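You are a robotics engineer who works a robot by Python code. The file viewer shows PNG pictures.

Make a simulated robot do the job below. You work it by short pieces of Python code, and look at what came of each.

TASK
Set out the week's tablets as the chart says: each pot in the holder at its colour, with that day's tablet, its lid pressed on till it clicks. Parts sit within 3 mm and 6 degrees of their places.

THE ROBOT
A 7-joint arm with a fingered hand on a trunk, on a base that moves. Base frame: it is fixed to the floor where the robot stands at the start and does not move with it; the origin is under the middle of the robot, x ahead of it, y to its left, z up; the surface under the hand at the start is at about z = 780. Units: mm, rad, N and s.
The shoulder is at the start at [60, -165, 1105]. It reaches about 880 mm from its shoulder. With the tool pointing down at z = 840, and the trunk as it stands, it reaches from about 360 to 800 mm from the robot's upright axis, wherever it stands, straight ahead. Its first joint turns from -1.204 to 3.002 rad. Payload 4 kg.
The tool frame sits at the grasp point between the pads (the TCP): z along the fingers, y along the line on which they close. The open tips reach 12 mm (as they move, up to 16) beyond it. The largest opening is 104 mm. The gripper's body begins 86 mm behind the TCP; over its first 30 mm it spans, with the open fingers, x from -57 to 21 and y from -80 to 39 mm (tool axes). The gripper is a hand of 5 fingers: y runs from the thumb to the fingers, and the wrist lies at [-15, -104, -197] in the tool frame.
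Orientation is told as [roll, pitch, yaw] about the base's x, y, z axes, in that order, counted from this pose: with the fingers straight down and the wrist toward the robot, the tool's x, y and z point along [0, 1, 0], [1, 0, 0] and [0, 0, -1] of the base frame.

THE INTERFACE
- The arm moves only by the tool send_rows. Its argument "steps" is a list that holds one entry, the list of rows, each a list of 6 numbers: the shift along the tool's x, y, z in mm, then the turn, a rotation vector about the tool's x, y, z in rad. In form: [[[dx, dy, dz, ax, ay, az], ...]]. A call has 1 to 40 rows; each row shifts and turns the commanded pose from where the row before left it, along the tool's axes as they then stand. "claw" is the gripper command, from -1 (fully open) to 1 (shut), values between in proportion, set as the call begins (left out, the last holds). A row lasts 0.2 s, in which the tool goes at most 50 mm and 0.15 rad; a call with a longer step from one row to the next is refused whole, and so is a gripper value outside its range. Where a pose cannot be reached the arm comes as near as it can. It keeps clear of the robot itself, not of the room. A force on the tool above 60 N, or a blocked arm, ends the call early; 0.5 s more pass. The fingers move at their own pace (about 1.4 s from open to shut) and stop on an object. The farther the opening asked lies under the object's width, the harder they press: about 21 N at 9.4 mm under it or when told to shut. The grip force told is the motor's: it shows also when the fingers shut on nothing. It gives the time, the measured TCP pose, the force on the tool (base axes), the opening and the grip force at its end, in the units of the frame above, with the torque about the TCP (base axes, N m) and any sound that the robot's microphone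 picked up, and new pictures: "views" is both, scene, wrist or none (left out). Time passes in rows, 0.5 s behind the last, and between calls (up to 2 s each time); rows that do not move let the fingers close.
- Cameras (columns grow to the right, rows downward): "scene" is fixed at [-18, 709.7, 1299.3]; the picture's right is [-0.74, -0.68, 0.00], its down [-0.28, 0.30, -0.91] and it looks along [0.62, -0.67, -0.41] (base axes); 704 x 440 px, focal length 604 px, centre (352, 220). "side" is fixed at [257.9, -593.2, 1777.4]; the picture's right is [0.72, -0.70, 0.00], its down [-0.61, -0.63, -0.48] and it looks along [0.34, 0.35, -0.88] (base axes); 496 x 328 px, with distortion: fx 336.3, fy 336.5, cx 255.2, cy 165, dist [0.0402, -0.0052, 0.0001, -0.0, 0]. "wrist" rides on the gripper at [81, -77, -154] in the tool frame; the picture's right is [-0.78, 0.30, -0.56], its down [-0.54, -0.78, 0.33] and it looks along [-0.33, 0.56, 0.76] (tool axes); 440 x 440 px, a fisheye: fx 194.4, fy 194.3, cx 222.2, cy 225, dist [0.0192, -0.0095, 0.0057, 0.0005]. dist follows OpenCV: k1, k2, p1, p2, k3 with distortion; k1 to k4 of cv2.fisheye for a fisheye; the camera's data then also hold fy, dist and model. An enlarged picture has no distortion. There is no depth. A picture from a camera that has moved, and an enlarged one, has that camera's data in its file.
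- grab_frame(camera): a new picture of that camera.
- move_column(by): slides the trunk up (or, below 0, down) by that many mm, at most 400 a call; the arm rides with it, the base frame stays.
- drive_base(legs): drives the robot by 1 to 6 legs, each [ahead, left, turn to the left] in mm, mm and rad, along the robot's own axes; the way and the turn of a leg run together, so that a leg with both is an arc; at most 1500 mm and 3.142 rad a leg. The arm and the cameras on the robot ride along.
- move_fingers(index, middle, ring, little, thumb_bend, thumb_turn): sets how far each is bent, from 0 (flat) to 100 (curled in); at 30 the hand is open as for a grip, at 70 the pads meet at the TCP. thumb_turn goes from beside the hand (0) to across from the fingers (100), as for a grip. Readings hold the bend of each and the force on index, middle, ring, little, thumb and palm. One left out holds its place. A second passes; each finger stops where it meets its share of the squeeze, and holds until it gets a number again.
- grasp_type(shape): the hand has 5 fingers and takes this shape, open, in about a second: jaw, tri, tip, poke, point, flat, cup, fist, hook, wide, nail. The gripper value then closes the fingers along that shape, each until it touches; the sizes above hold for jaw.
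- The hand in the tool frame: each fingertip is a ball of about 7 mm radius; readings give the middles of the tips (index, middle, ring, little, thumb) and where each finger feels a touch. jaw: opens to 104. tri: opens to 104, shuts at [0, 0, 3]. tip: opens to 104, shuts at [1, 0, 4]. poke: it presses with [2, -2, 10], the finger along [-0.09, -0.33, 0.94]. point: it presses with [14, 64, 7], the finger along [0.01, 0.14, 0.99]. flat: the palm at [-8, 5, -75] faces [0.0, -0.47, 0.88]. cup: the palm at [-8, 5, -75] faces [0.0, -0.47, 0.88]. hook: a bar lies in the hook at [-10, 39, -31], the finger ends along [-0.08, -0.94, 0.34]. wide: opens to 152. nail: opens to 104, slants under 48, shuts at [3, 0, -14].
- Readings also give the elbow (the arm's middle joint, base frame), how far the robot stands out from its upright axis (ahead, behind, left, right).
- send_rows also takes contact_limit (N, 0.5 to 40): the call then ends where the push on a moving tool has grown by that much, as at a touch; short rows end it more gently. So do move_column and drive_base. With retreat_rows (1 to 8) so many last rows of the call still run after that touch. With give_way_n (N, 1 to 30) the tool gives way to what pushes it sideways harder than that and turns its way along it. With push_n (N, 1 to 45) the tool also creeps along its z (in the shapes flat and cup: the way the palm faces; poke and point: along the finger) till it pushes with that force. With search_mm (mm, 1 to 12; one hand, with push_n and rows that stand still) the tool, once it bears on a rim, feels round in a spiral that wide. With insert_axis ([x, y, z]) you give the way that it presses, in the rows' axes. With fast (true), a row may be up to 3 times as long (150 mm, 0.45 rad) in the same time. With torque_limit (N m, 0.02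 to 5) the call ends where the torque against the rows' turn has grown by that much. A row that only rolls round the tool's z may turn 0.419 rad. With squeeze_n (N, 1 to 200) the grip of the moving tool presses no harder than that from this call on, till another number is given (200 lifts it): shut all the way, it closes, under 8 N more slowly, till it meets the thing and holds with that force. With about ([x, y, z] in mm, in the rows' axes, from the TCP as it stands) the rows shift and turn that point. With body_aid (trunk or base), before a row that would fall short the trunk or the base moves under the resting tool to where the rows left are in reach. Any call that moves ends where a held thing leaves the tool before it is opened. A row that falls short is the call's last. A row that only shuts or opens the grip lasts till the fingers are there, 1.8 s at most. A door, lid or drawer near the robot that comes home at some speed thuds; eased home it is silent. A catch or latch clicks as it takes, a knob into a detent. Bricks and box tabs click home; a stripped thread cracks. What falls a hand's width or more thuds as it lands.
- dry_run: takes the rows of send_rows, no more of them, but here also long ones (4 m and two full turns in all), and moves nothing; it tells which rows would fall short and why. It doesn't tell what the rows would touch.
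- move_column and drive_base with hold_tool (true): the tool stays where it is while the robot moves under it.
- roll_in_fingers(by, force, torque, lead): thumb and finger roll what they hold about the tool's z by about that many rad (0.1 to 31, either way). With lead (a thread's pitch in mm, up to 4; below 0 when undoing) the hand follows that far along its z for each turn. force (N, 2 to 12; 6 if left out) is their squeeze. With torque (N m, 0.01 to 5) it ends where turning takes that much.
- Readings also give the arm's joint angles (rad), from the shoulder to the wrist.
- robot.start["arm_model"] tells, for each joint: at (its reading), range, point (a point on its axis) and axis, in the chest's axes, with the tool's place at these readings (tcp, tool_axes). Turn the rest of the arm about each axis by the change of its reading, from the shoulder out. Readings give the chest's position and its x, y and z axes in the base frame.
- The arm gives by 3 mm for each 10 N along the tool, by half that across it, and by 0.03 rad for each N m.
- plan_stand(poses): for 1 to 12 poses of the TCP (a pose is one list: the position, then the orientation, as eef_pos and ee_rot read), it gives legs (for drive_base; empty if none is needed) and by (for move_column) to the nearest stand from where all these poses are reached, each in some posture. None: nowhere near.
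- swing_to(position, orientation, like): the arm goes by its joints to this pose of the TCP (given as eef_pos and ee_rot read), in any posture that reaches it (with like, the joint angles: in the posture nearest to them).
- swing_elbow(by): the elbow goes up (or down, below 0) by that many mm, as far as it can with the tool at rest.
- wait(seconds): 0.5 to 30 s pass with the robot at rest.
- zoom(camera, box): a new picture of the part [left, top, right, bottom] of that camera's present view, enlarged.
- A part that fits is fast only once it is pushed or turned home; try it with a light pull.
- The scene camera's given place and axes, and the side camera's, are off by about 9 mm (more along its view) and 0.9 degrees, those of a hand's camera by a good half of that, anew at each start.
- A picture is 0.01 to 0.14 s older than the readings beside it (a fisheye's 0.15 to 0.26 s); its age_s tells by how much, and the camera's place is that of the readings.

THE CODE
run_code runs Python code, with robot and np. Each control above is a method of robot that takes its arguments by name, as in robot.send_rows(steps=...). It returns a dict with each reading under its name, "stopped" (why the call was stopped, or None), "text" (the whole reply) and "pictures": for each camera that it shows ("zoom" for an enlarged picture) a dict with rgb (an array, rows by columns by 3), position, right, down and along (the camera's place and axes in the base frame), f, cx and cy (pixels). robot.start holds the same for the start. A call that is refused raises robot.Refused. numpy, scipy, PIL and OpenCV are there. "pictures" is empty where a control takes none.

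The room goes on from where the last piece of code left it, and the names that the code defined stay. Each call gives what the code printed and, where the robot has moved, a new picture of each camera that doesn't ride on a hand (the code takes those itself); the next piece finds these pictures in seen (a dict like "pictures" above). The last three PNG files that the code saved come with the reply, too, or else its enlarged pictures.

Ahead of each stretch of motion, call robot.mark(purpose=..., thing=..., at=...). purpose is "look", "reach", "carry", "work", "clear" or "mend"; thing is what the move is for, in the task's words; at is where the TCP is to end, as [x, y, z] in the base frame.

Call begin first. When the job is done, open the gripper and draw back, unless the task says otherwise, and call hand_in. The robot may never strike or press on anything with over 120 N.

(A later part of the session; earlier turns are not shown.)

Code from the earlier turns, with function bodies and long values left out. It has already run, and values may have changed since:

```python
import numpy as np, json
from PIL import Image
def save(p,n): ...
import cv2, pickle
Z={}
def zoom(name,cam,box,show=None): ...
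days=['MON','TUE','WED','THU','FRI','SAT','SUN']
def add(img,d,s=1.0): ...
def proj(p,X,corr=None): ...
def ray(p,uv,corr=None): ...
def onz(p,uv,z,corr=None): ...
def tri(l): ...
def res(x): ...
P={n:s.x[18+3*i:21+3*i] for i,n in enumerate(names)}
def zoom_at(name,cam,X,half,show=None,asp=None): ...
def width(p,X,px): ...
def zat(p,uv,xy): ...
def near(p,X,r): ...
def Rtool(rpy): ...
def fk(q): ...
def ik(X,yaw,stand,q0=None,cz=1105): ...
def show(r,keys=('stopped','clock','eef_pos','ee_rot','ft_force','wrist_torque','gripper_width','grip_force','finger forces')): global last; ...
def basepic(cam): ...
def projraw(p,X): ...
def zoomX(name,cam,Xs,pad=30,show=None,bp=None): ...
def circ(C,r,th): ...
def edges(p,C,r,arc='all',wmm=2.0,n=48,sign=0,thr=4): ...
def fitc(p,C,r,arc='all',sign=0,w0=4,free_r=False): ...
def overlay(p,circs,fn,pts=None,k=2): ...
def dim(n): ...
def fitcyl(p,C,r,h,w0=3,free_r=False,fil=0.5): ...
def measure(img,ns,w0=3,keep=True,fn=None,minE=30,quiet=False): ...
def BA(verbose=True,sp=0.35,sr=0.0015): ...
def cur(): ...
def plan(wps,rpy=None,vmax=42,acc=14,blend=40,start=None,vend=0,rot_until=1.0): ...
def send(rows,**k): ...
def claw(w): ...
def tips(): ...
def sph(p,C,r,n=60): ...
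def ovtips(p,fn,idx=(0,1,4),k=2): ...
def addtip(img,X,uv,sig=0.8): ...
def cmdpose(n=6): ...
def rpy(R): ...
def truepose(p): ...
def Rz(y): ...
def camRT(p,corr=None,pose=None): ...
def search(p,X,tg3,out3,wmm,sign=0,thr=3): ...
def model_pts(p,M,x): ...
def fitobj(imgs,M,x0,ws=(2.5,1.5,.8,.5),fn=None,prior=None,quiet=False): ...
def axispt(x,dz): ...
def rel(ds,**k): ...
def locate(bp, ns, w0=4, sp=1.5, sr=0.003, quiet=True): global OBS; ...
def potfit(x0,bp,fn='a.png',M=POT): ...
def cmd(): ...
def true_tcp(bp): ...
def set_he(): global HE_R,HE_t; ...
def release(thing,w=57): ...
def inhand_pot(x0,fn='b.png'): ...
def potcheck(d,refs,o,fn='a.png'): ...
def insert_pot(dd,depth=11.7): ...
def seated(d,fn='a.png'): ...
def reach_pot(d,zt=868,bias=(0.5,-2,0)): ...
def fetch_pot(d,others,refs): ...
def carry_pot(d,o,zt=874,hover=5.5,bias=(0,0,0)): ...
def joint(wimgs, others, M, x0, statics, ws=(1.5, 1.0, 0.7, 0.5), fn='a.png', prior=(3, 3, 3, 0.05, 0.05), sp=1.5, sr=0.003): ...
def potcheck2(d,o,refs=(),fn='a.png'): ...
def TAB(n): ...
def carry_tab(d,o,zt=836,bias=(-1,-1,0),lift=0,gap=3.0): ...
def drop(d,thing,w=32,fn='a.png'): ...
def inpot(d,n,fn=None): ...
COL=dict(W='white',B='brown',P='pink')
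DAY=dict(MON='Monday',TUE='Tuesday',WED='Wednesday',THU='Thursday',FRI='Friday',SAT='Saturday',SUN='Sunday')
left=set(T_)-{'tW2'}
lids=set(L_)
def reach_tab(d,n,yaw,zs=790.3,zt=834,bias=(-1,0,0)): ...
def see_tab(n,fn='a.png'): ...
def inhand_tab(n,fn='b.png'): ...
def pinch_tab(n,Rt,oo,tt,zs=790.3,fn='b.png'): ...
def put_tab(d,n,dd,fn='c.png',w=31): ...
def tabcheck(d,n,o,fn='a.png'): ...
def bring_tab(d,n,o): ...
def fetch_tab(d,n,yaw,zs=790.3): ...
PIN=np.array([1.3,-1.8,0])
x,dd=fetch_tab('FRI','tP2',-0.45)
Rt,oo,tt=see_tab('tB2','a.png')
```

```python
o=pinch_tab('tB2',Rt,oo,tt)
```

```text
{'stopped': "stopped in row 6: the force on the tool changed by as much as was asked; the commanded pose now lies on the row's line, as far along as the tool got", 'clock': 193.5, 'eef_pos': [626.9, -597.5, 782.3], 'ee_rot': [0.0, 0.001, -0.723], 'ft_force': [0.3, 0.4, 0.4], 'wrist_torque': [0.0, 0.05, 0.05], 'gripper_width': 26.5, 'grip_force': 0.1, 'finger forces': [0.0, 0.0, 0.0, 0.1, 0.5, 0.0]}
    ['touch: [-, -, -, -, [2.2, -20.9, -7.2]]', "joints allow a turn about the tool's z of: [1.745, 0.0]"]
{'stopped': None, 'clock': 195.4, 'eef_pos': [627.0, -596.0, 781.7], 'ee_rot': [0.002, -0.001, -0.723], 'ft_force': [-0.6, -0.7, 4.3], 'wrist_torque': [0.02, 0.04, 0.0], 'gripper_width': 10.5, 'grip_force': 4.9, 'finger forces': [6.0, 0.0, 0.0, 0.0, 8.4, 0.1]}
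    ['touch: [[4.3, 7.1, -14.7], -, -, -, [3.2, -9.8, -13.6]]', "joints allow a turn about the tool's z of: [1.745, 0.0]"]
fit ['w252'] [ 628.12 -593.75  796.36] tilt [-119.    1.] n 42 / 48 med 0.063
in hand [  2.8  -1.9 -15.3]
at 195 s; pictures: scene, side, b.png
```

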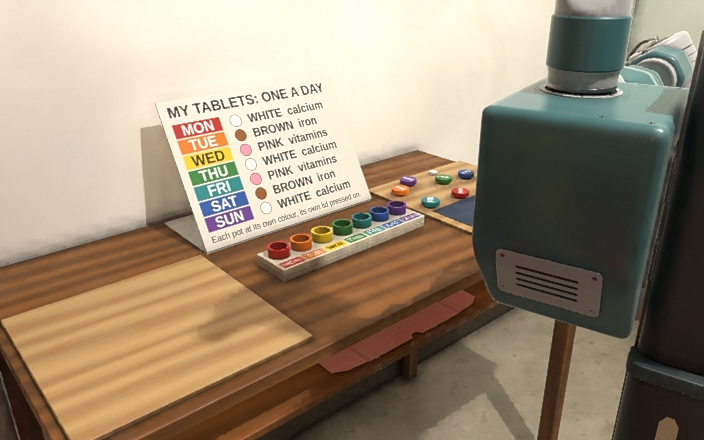

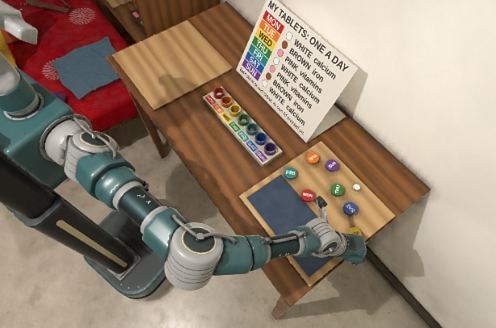

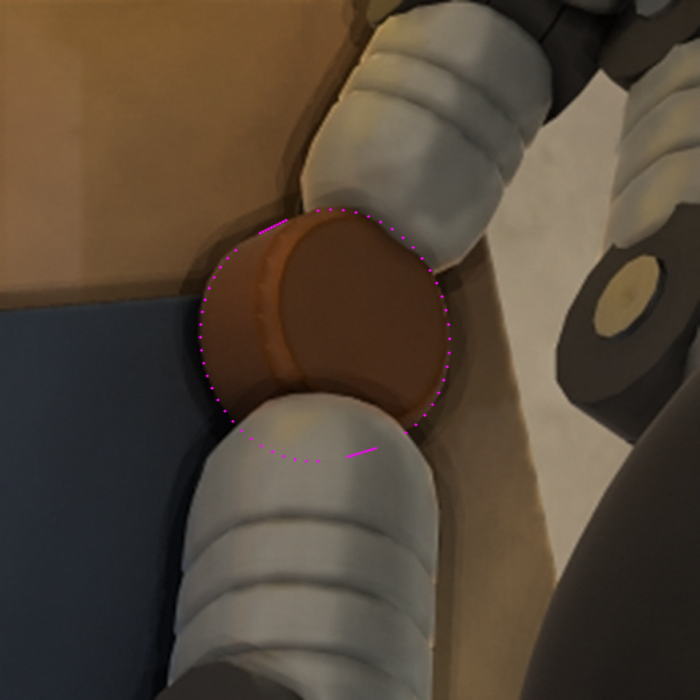

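```python
x,dd=bring_tab('SAT','tB2',o)
st=cmd(); p0=st[0]
for yaw in(-1.25,-1.15):
    tgt=np.r_[P['tW1'][:2],779]; rows=plan([[p0[0],p0[1],834],[tgt[0],tgt[1],834],tgt],yaw,blend=[14,28],start=st,rot_until=.85,acc=11)
    print(yaw,len(rows),robot.dry_run(steps=[rows])['text'])
```

```text
19 every row is in reach
{'stopped': None, 'clock': 199.7, 'eef_pos': [709.7, -167.7, 817.9], 'ee_rot': [0.001, 0.004, -0.15], 'ft_force': [0.3, -0.3, 0.0], 'wrist_torque': [0.02, -0.05, 0.05], 'gripper_width': 9.8, 'grip_force': 5.5, 'finger forces': [5.4, 0.0, 0.1, 0.0, 5.3, 0.0]}
    ['touch: [[3.9, 7.0, -13.0], -, -, -, [3.3, -9.7, -15.4]]', "joints allow a turn about the tool's z of: [2.094, -3.665]"]
aim [ 710.179 -168.087  817.454]
joint [ 709.34 -162.64  832.45] tilt [-94. -66.] n 94 / 115 static 21 / 25 med 0.05 view [-2.   1.7  3.1] [0.3 0.  0.3]
  shift (44, np.float64(-1.5)) tablet bottom - pot mouth [-1.33  3.04  3.62]
-1.25 15 every row is in reach
fingertips at the last pose, as now bent (base frame): [[817.0, -511.0, 792.0], [801.0, -500.0, 836.0], [785.0, -502.0, 843.0], [774.0, -506.0, 848.0], [808.0, -486.0, 794.0]]
-1.15 14 every row is in reach
fingertips at the last pose, as now bent (base frame): [[818.0, -510.0, 792.0], [801.0, -501.0, 836.0], [785.0, -505.0, 843.0], [775.0, -510.0, 848.0], [807.0, -487.0, 794.0]]
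at 200 s; pictures: scene, side, a.png
```

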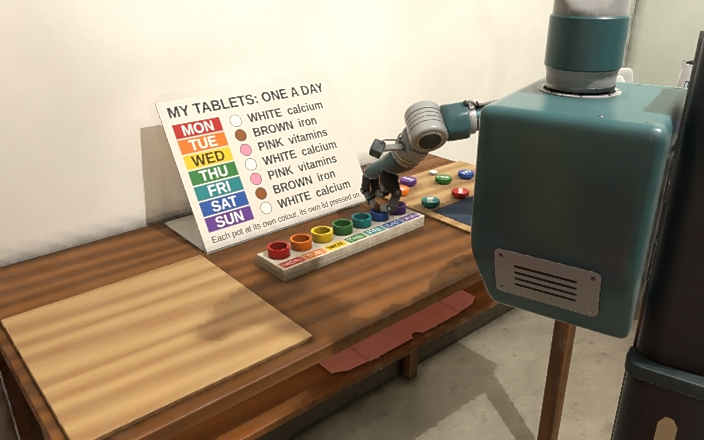

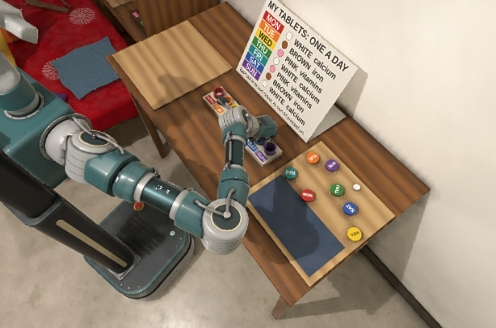

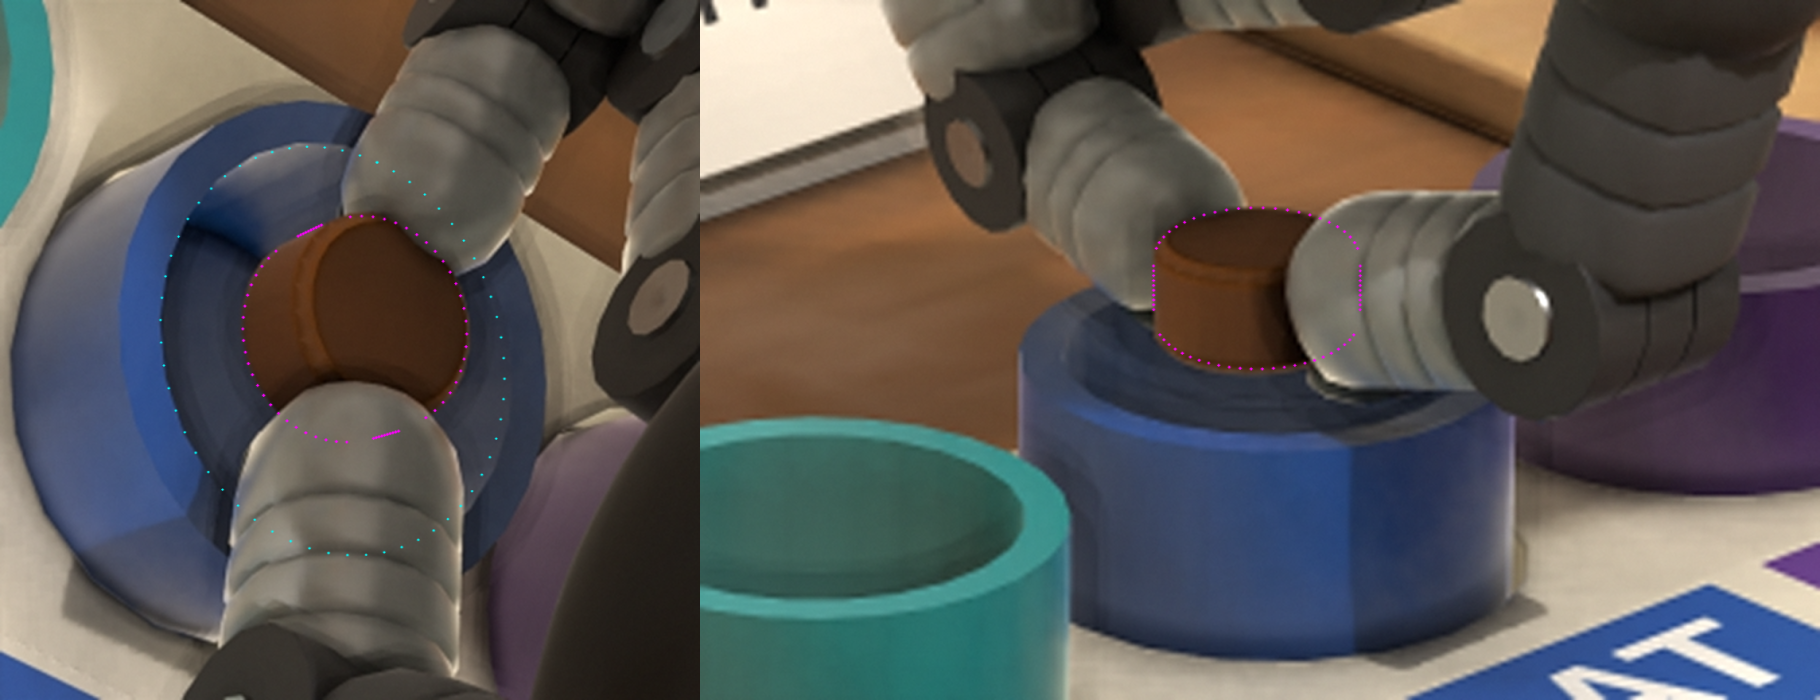

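```python
put_tab('SAT','tB2',dd*[.5,.9,1],'d.png',w=31.6)
reach_tab('SUN','tW1',-1.25,zs=788.2+2,zt=838)
Rt,oo,tt=see_tab('tW1','a.png')
bp=basepic('wrist'); Image.fromarray(bp['rgb']).resize((880,880),Image.LANCZOS).save('c.png')
```

```text
{'stopped': None, 'clock': 200.1, 'eef_pos': [711.6, -169.7, 815.4], 'ee_rot': [0.001, 0.004, -0.15], 'ft_force': [-0.4, -0.1, 0.6], 'wrist_torque': [0.01, 0.02, 0.01], 'gripper_width': 9.8, 'grip_force': 5.6, 'finger forces': [5.4, 0.0, 0.0, 0.0, 5.4, 0.1]}
    ['touch: [[3.8, 6.7, -13.7], -, -, -, [3.3, -9.5, -15.4]]', "joints allow a turn about the tool's z of: [2.094, -3.665]"]
{'stopped': None, 'clock': 201.6, 'eef_pos': [711.3, -169.7, 815.5], 'ee_rot': [0.001, 0.004, -0.15], 'ft_force': [0.1, 0.1, 0.4], 'wrist_torque': [0.02, 0.01, 0.0], 'gripper_width': 32.0, 'grip_force': 0.0, 'finger forces': [0.1, 0.0, 0.0, 0.0, 0.0, 0.0]}
    ['mean force: [-0.06, 0.0, -0.1]', "joints allow a turn about the tool's z of: [2.094, -3.665]"]
tablet in pot off centre [ 1.9 -3.8] 24
16 every row is in reach
{'stopped': None, 'clock': 205.8, 'eef_pos': [810.0, -501.7, 793.3], 'ee_rot': [0.002, -0.001, -1.246], 'ft_force': [0.8, -1.0, -0.1], 'wrist_torque': [-0.01, 0.0, 0.0], 'gripper_width': 32.1, 'grip_force': 0.1, 'finger forces': [0.0, 0.1, 0.0, 0.0, 0.0, 0.0]}
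    ["joints allow a turn about the tool's z of: [0.524, -1.396]"]
aim [ 809.373 -502.732  793.   ]
view ['tW1', 'lSUN'] [0.62 0.06 0.15] [ 0.2 -0.4  0.8] cost 0.2
w258 tW1 [-0.09  0.02] 10.48 47 0.04 
true [ 811.2 -503.7  792.4] [    2.    -1. -1245.] tablet in hand [ 0.7 -3.1 -2.4] tips [1.9, 22.6, -13.7] [2.6, -23.8, -15.1]
at 206 s; pictures: scene, side, d.png, a.png, c.png
```

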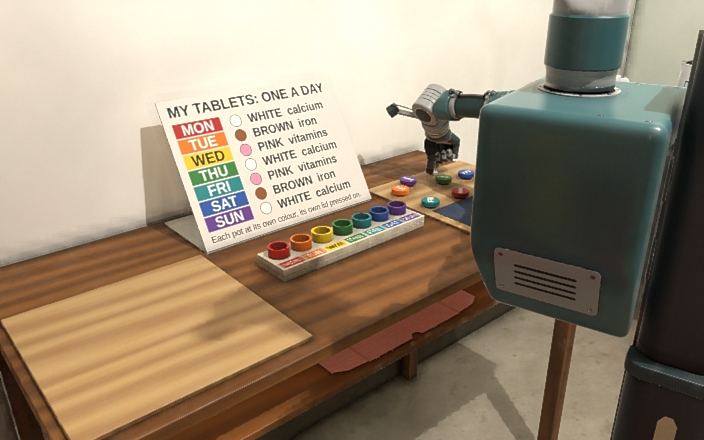

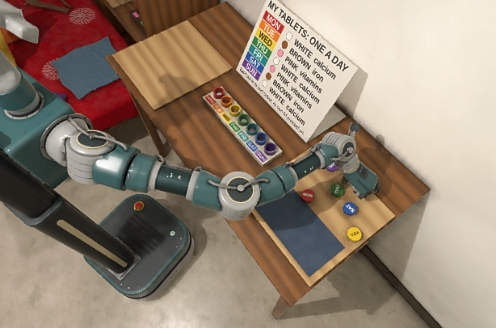

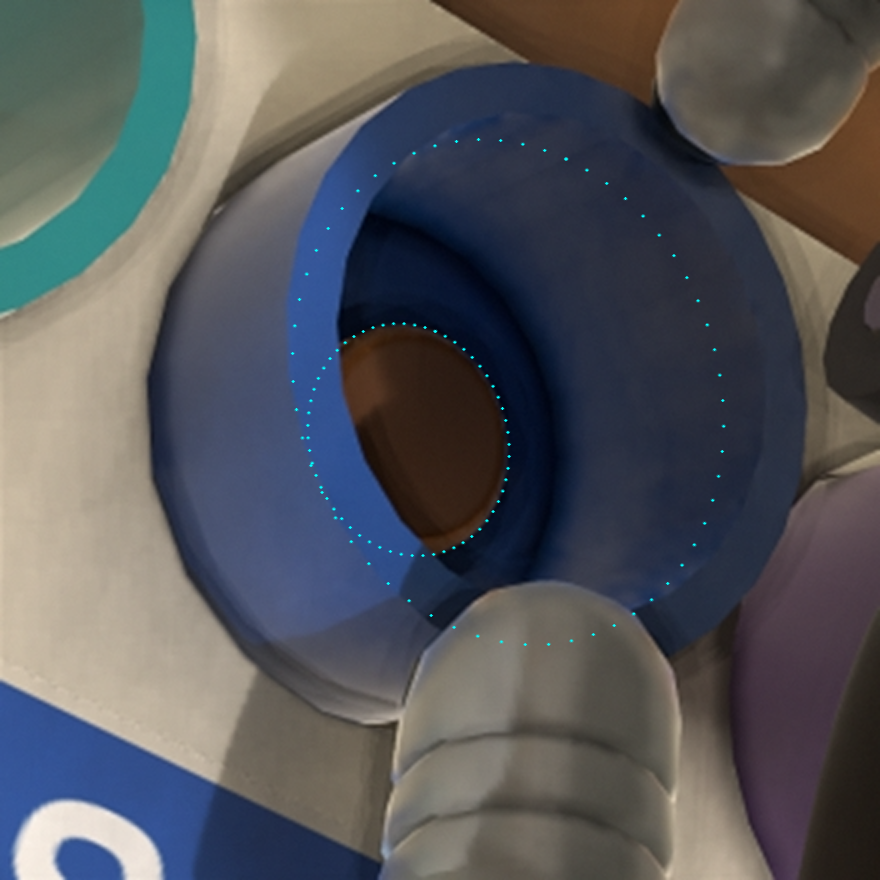

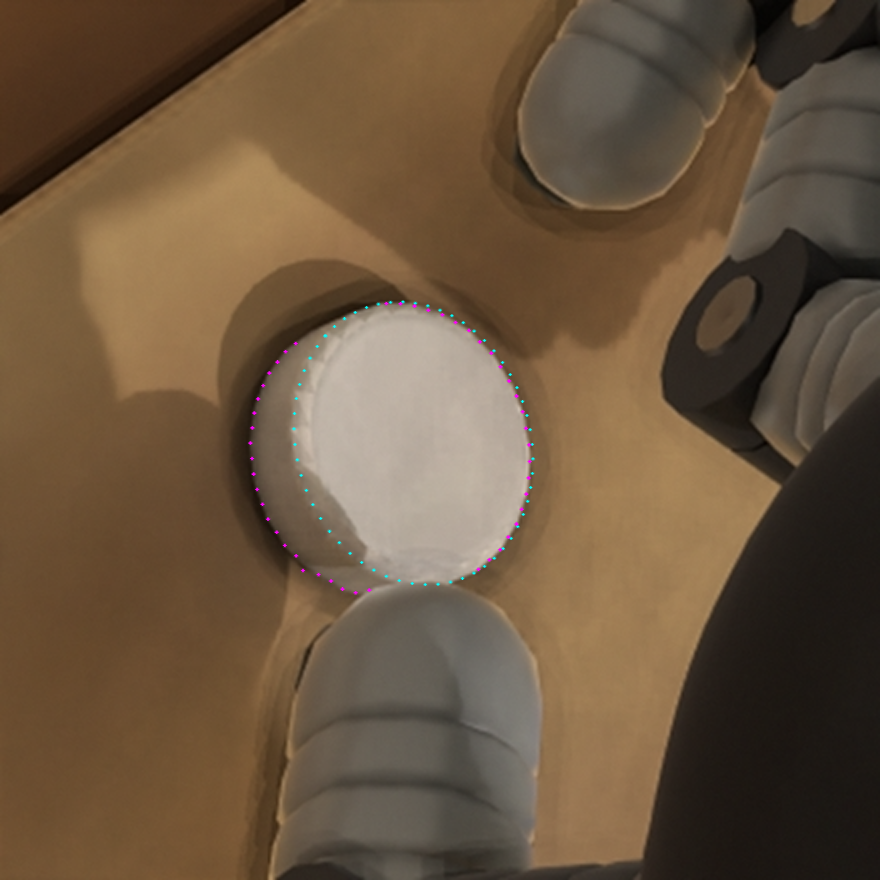

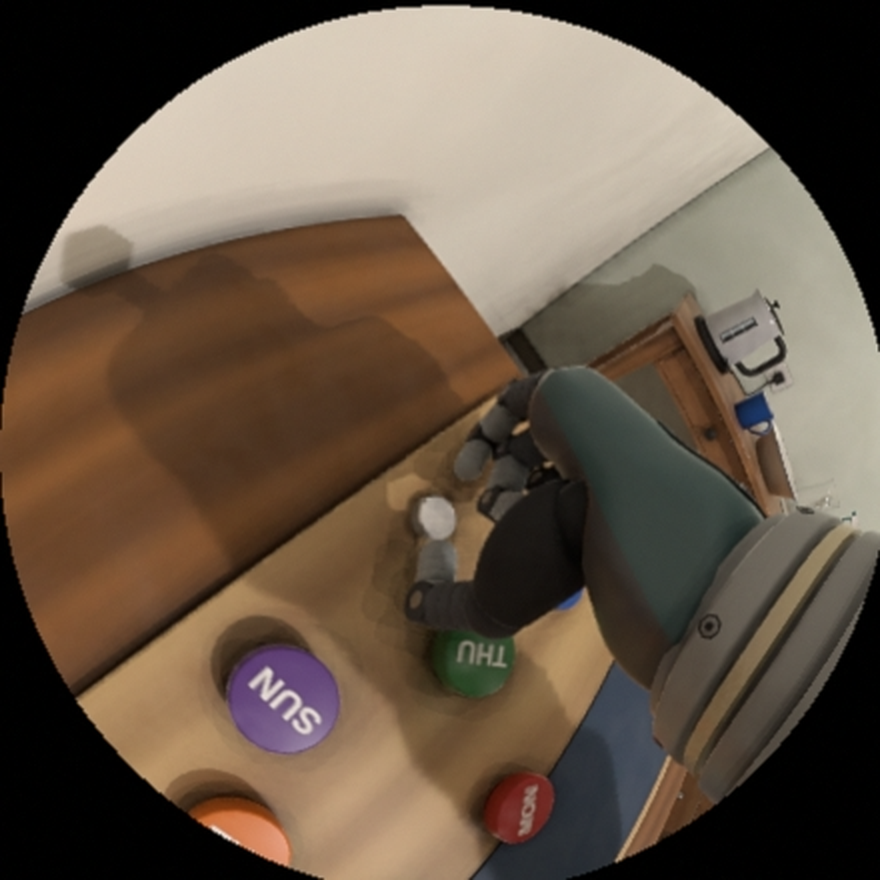

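```python
o=pinch_tab('tW1',Rt,oo,tt,zs=788.2)
assert 13<last['gripper_width']<22 and abs(o[0]-1.5)<3.5
x,dd=bring_tab('SUN','tW1',o)
```

```text
{'stopped': "stopped in row 6: the force on the tool changed by as much as was asked; the commanded pose now lies on the row's line, as far along as the tool got", 'clock': 207.4, 'eef_pos': [809.0, -501.8, 782.1], 'ee_rot': [0.002, -0.001, -1.246], 'ft_force': [0.3, -0.8, 1.8], 'wrist_torque': [-0.02, -0.04, -0.01], 'gripper_width': 30.9, 'grip_force': 0.0, 'finger forces': [1.7, 0.0, 0.0, 0.0, 0.0, 0.0]}
    ['touch: [[6.5, 19.2, -5.9], -, -, -, -]', "joints allow a turn about the tool's z of: [0.524, -1.396]"]
{'stopped': None, 'clock': 208.9, 'eef_pos': [808.5, -501.7, 781.7], 'ee_rot': [0.002, -0.001, -1.246], 'ft_force': [0.0, 0.3, 2.1], 'wrist_torque': [-0.04, 0.0, -0.01], 'gripper_width': 15.9, 'grip_force': 5.0, 'finger forces': [6.9, 0.0, 0.0, 0.0, 5.3, 0.0]}
    ['touch: [[3.7, 10.8, -9.8], -, -, -, [5.1, -11.1, -14.6]]', "joints allow a turn about the tool's z of: [0.524, -1.396]"]
fit ['w259'] [ 811.62 -500.35  795.92] tilt [-35.  41.] n 46 / 50 med 0.038
in hand [  2.   -2.3 -14.8]
18 every row is in reach
{'stopped': None, 'clock': 213.5, 'eef_pos': [704.7, -215.7, 817.2], 'ee_rot': [0.001, 0.004, -0.146], 'ft_force': [0.1, 0.1, 1.2], 'wrist_torque': [0.0, -0.05, -0.02], 'gripper_width': 15.7, 'grip_force': 4.5, 'finger forces': [5.8, 0.0, 0.0, 0.1, 5.7, 0.0]}
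    ['touch: [[2.3, 10.6, -12.0], -, -, -, [3.4, -10.8, -12.6]]', "joints allow a turn about the tool's z of: [2.094, -3.491]"]
aim [ 704.37  -216.752  817.454]
joint [ 704.02 -213.88  831.2 ] tilt [-102.  -75.] n 105 / 120 static 19 / 19 med 0.061 view [0.4 1.2 1.3] [-0.7 -1.2  0.2]
  shift (42, np.float64(-1.5)) tablet bottom - pot mouth [-0.29  1.23  2.87]
at 213 s; pictures: scene, side, b.png, a.png
```

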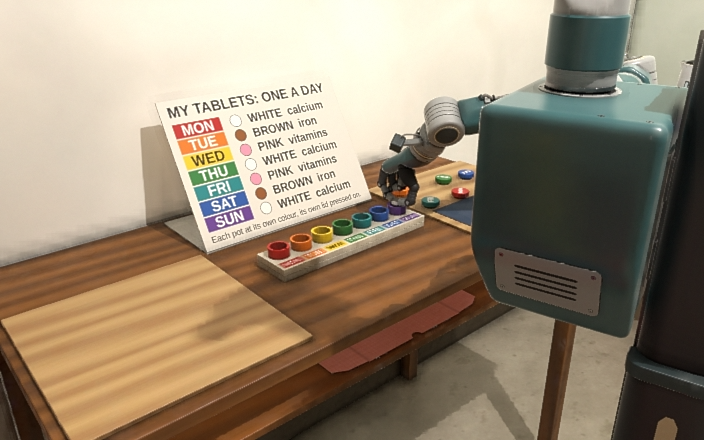

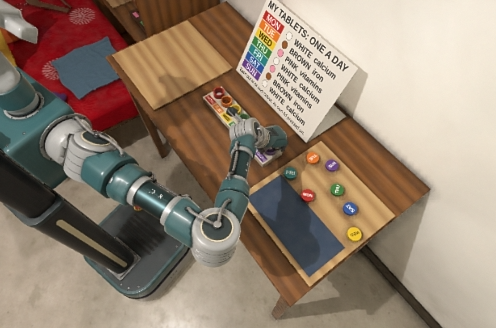

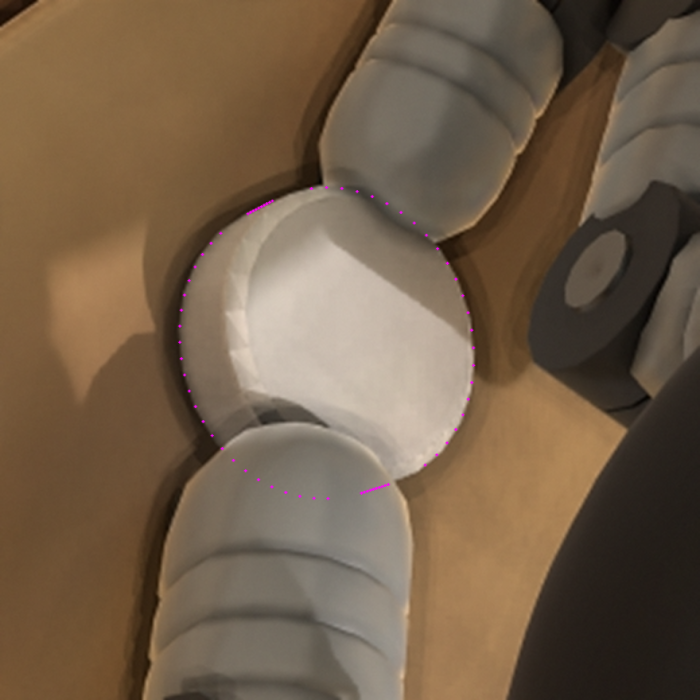

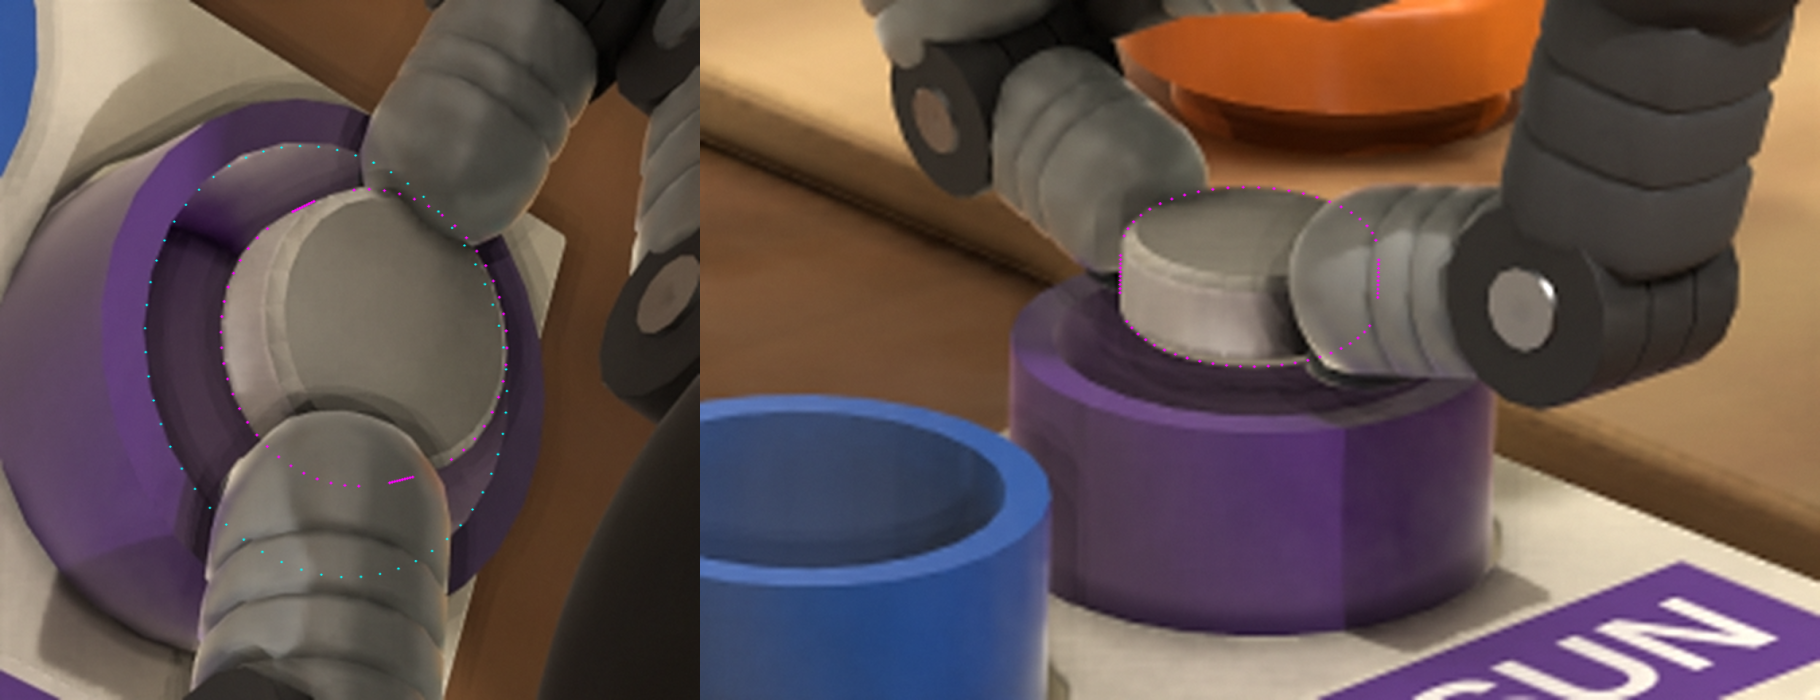

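```python
drop('SUN','white tablet for Sunday',33,None); inpot('SUN','tW1','d.png')
YL=dict(SUN=-.4,SAT=-.5,FRI=-.3,THU=-.4,WED=-.6,TUE=-.3,MON=-.35)
st=cmd(); p0=st[0]; LIN=np.array([0,-2.5,0]); tgt=np.r_[(P['lSUN']-Rz(YL['SUN'])@LIN)[:2],842]+[-1,0,0]
rows=plan([[p0[0],p0[1],842],tgt],YL['SUN'],blend=[20],start=st,rot_until=.9,acc=11)
dr=robot.dry_run(steps=[rows])['text']; print(len(rows),dr.split('\n')[0]); assert dr.startswith('every row is in reach')
robot.mark(purpose='reach',thing='purple Sunday lid',at=[float(tgt[0]),float(tgt[1]),802.5])
send(rows); r=show(robot.grasp_type(shape='tri'))
ims=[]
for d in days:
    p=zoomX('d%d'%len(Z),'side',[P['q'+d]],26); ims.append(cv2.resize(p['rgb'],(450,294),interpolation=cv2.INTER_CUBIC))
ims.append(ims[0]*0); Image.fromarray(np.concatenate([np.concatenate(ims[:4],1),np.concatenate(ims[4:],1)])).save('a.png')
bp=basepic('wrist'); Image.fromarray(bp['rgb']).resize((880,880),Image.LANCZOS).save('c.png')
```

```text
{'stopped': None, 'clock': 215.0, 'eef_pos': [704.7, -215.8, 817.2], 'ee_rot': [0.001, 0.004, -0.146], 'ft_force': [1.1, 0.2, 0.0], 'wrist_torque': [-0.01, -0.02, 0.0], 'gripper_width': 32.9, 'grip_force': 0.0, 'finger forces': [0.0, 0.1, 0.0, 0.0, 0.0, 0.0]}
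    ['mean force: [0.03, 0.1, -0.21]', "joints allow a turn about the tool's z of: [2.094, -3.491]"]
tablet in pot off centre [0.5 0.4] 24
9 every row is in reach
{'stopped': None, 'clock': 217.2, 'eef_pos': [813.4, -397.5, 841.4], 'ee_rot': [0.003, 0.002, -0.4], 'ft_force': [0.4, 0.0, -0.3], 'wrist_torque': [-0.02, 0.03, 0.02], 'gripper_width': 32.9, 'grip_force': 0.0, 'finger forces': [0.0, 0.0, 0.0, 0.0, 0.0, 0.1]}
    ["joints allow a turn about the tool's z of: [1.745, -1.222]"]
{'stopped': None, 'clock': 218.1, 'eef_pos': [813.1, -397.4, 841.4], 'ee_rot': [0.003, 0.001, -0.4], 'ft_force': [-0.4, 1.1, 0.8], 'wrist_torque': [-0.02, 0.0, 0.0], 'gripper_width': 96.0, 'grip_force': 0.1, 'finger forces': [0.1, 0.0, 0.0, 0.0, 0.0, 0.0]}
at 218 s; pictures: scene, side, d.png, a.png, c.png
```

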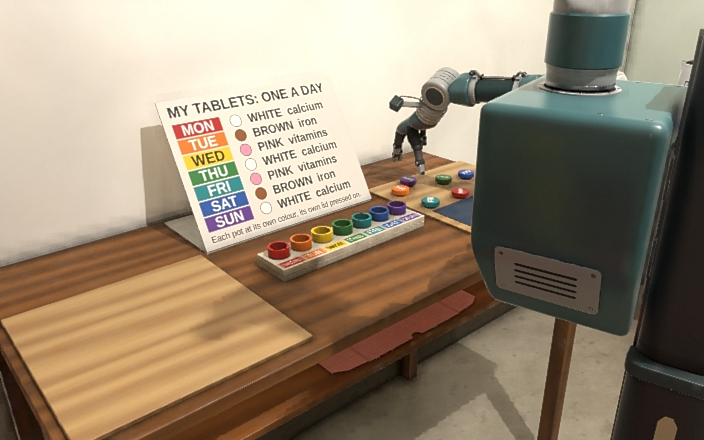

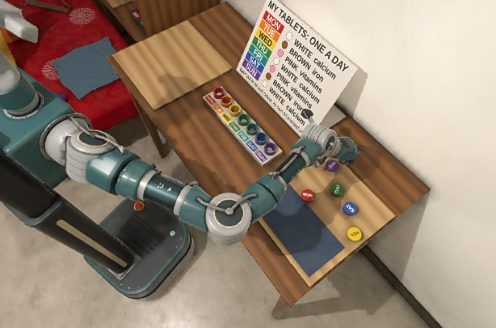

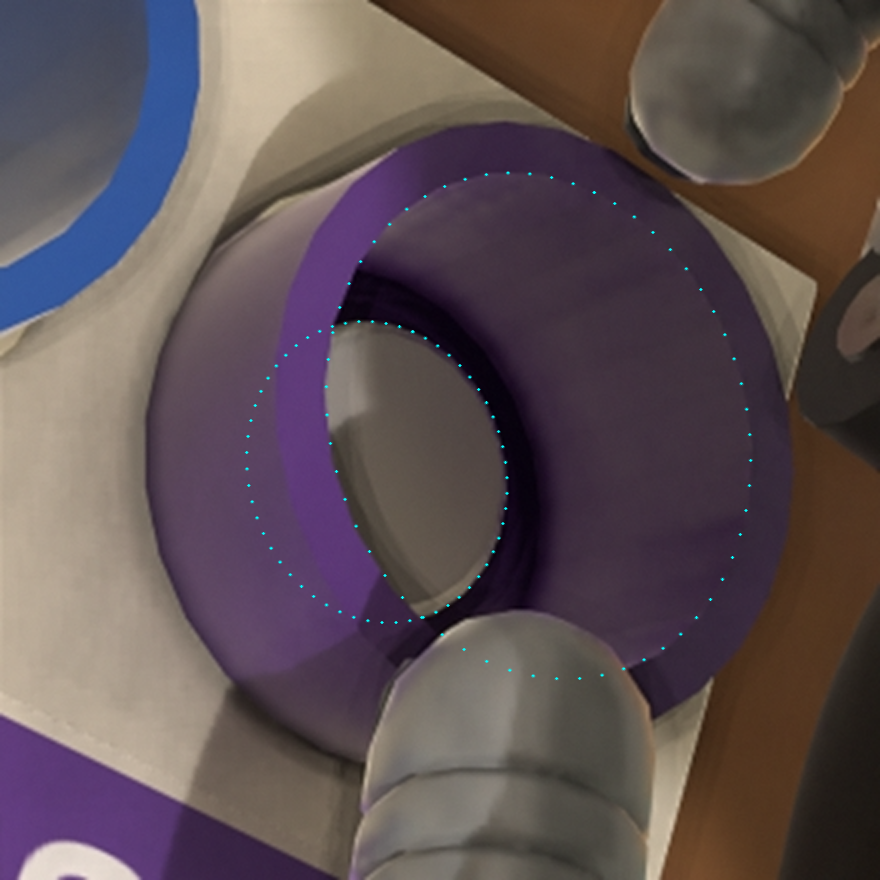

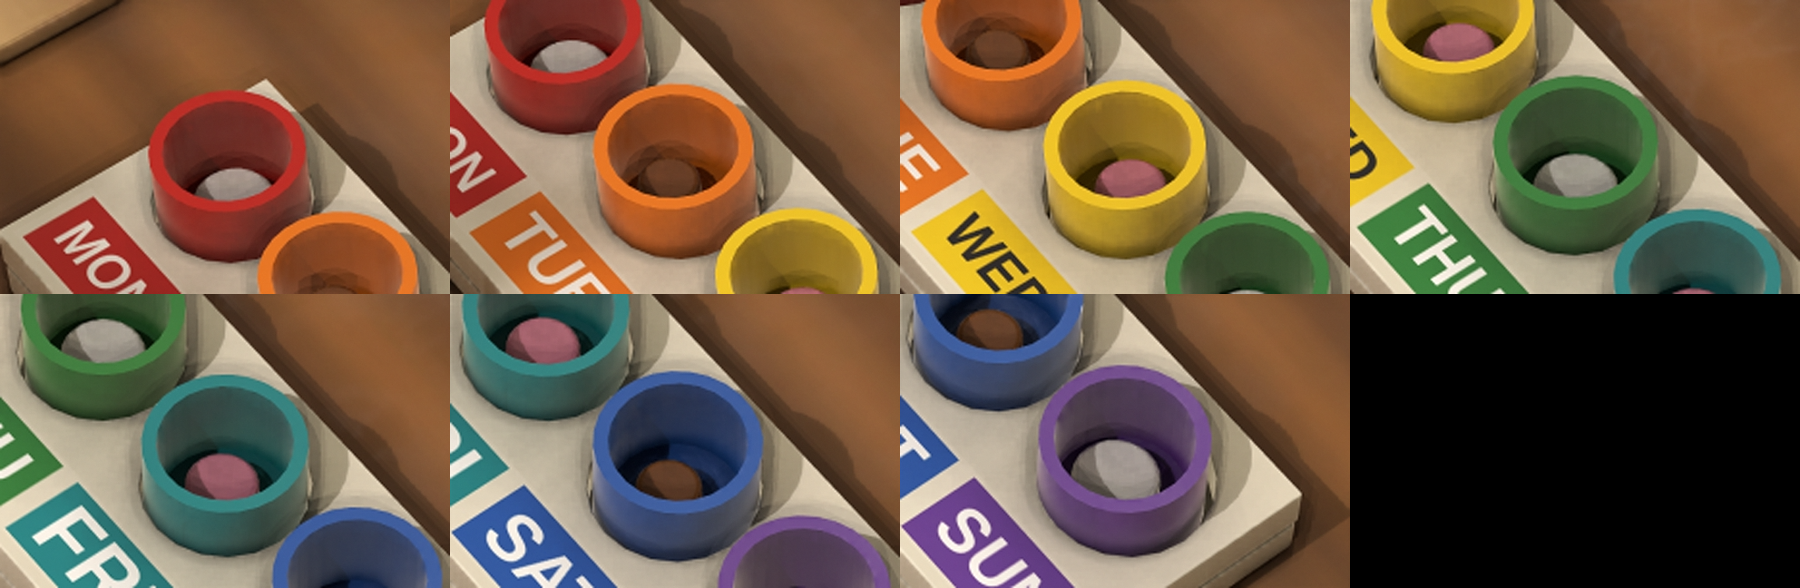

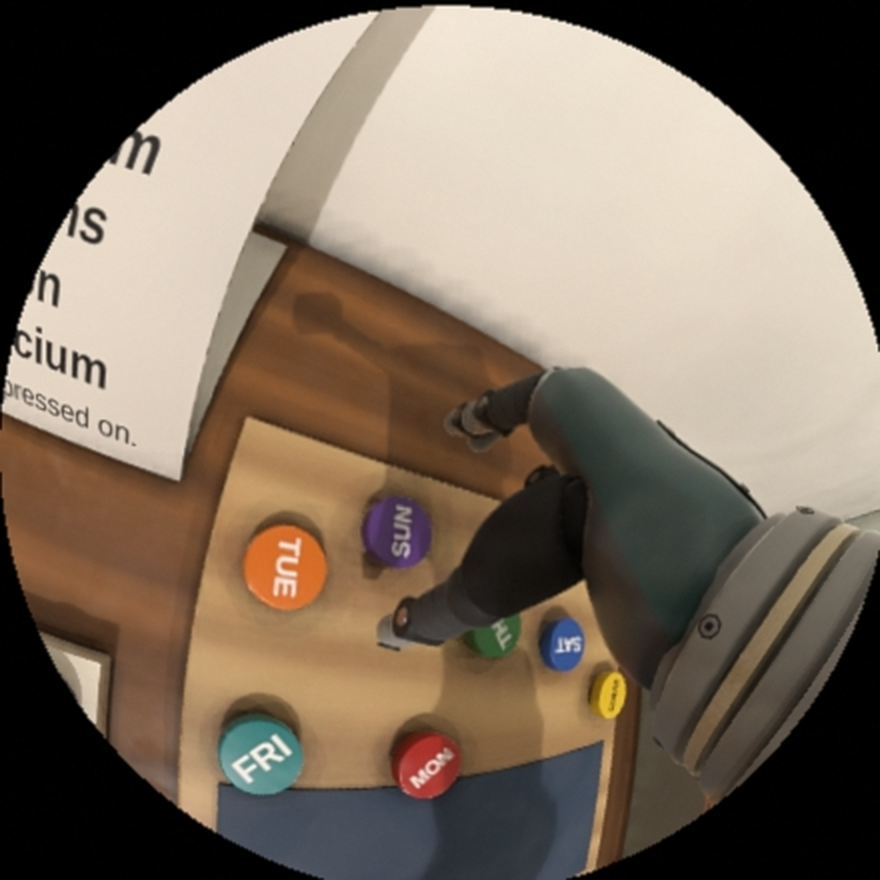

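```python
LIN=np.array([0,-3.2,0])
def see_lid(n,fn=None):
    bp=basepic('wrist'); bp['pose']=tuple(np.round(bp['position'],1)); _,R_=cur(); p0=np.array(last['eef_pos'])
    cand=[m for m in sorted(lids) if m!=n and np.linalg.norm(P[m]-P[n])<200]
    cand=[m for m in cand if ((R_.T@(P[m]-p0))[0]>20 or (R_.T@(P[m]-p0))[1]<-90) and np.linalg.norm(projraw(bp,P[m])-[222,225])<180]
    locate(bp,[n]+cand[:4],w0=3); tt,Rt=true_tcp(bp)
    im='w%d'%len(Z); zoomX(im,'wrist',[P[n],P[n]+[0,0,8]],34,bp=bp); o=measure(im,[n],1.5,keep=False,fn=fn,minE=20)
    oo=Rt.T@(o.get(n,P[n])-tt); print('true',tt.round(1),(rpy(Rt)*1e3).round(),'lid in hand',oo.round(1)); return Rt,oo,tt
def down_lid(Rt,oo,tt,zc=802.0,**k):
    dl=Rt@(np.r_[oo[:2]-LIN[:2],0]); h=tt[2]-zc; n=max(2,int(np.ceil((h-3)/5))); w=np.r_[.6,.4,[0]*(n-2)]
    return rel([[dl[0]*a,dl[1]*a,-(h-3)/n] for a in w]+[[0,0,-2],[0,0,-1.5],[0,0,-1.5],[0,0,-1]],contact_limit=2,**k)
Rt,oo,tt=see_lid('lSUN')
r=down_lid(Rt,oo,tt,claw=claw(56)); print(r['fingertips'])
Rt,oo,tt=see_lid('lSUN','a.png')
zoomX('s%d'%len(Z),'scene',[P['lSUN'],P['lSUN']+[0,0,10]],50,show='b.png');
```

```text
view ['lSUN', 'lFRI', 'lMON', 'lTUE'] [ 0.32 -0.15 -0.73] [ 0.3 -0.   1. ] cost 0.4
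w274 lSUN [ 0.   -0.07] 20.57 44 0.08 
true [ 814.6 -396.6  840.8] [   1.    1. -400.] lid in hand [-1.  -2.5 38.2]
{'stopped': None, 'clock': 221.2, 'eef_pos': [813.4, -400.0, 800.2], 'ee_rot': [0.003, 0.001, -0.4], 'ft_force': [-0.4, 0.5, 0.4], 'wrist_torque': [-0.02, -0.01, 0.03], 'gripper_width': 55.5, 'grip_force': 0.1, 'finger forces': [0.0, 0.4, 0.1, 0.1, 0.0, 0.1]}
    ['touch: [-, [-13.0, 34.2, 12.0], -, -, -]', "joints allow a turn about the tool's z of: [1.745, -1.222]"]
[[7.9, 35.0, 4.1], [-9.5, 35.2, 3.6], [-24.2, -6.3, -55.9], [-36.1, -7.9, -62.4], [-0.2, -36.3, 2.9]]
view ['lSUN', 'lMON', 'lTUE'] [0.32 0.67 0.87] [ 0.1  0.3 -0.4] cost 0.4
w278 lSUN [-0.06 -0.01] 20.61 46 0.07 
true [ 814.6 -398.7  799.9] [   0.   -0. -400.] lid in hand [ 1.1 -3.5 -2.7]
at 221 s; pictures: scene, side, a.png, b.png
```

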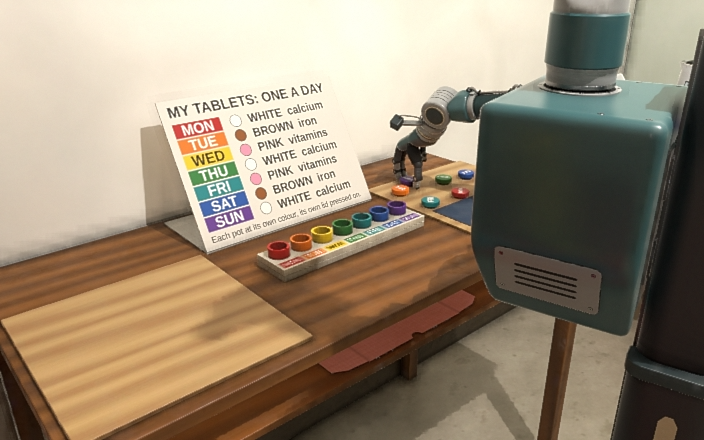

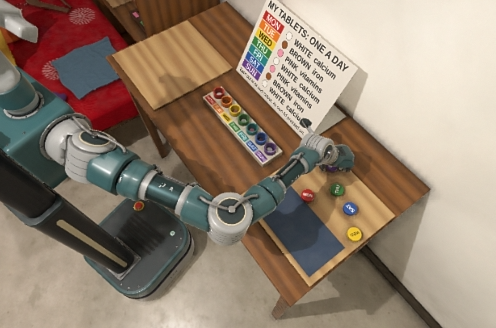

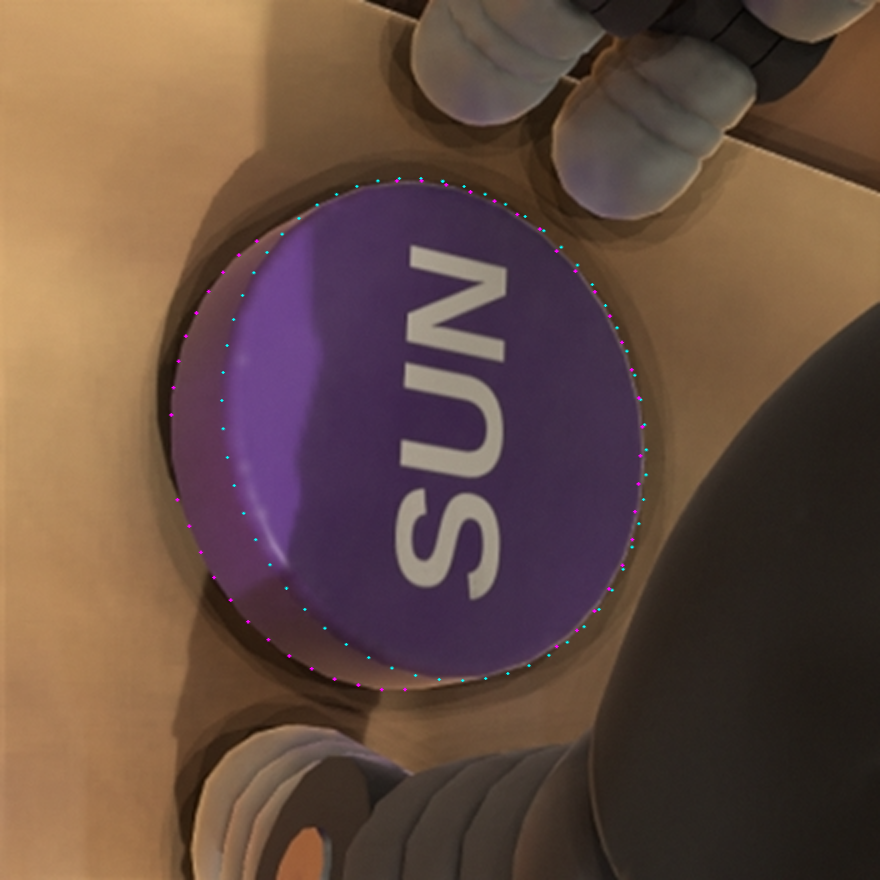

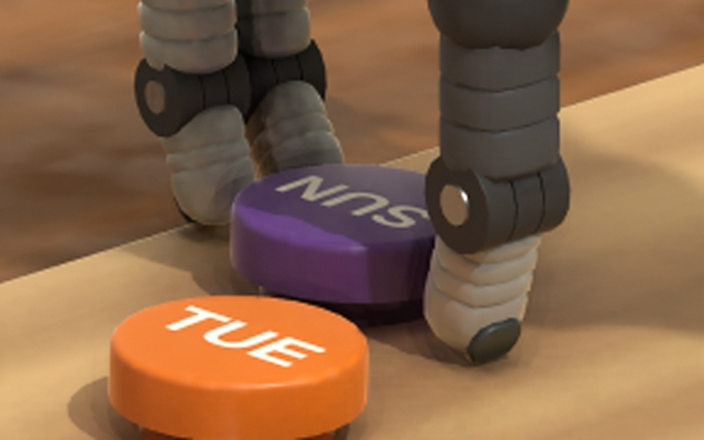

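```python
LID=dict(c=[(20.45,-.6,'far',0),(20.5,-8.7,'near',0)],side=(20.6,-1.5,-7.5))
def inhand_lid(z=-0.5,fn='b.png',xy=(0,-3.3)):
    bp=basepic('wrist'); tt,Rt=true_tcp(bp); x0=np.r_[tt+Rt@[*xy,z],0,0]
    im='w%d'%len(Z); zoomX(im,'wrist',[x0[:3],x0[:3]-[0,0,10]],30,bp=bp); x=fitobj([im],LID,x0,ws=(3,2,1.2,.6),prior=[2,2,.3,.02,.02],fn=fn)
    o=Rt.T@(x[:3]-tt); print('in hand',o.round(1)); return o
r=rel([[.3,.8,2.2],[0,0,0],[0,0,0],[0,0,0],[0,0,0]],claw=1,squeeze_n=16); print(r['fingertips'])
o=inhand_lid()
zoomX('s%d'%len(Z),'scene',[P['lSUN'],P['lSUN']+[0,0,10]],50,show='a.png');
```

```text
{'stopped': None, 'clock': 222.6, 'eef_pos': [813.8, -397.8, 801.2], 'ee_rot': [0.003, 0.001, -0.4], 'ft_force': [0.1, 0.4, 0.1], 'wrist_torque': [0.0, 0.01, 0.0], 'gripper_width': 34.2, 'grip_force': 16.7, 'finger forces': [4.8, 4.0, 0.1, 0.2, 8.9, 0.0]}
    ['mean force: [0.01, -0.03, -0.02]', 'touch: [[8.2, 18.6, 3.9], [-6.7, 18.3, 4.0], -, -, [1.3, -20.1, 3.3]]', "joints allow a turn about the tool's z of: [1.745, -1.222]"]
[[8.7, 24.0, 4.0], [-9.1, 22.0, 3.0], [-25.0, -7.1, -57.2], [-35.3, -8.0, -63.5], [0.0, -26.7, 2.8]]
fit ['w280'] [ 813.87 -396.69  802.72] tilt [-40.  -8.] n 56 / 63 med 0.045
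in hand [ 0.2 -2.3 -1. ]
at 223 s; pictures: scene, side, b.png, a.png
```

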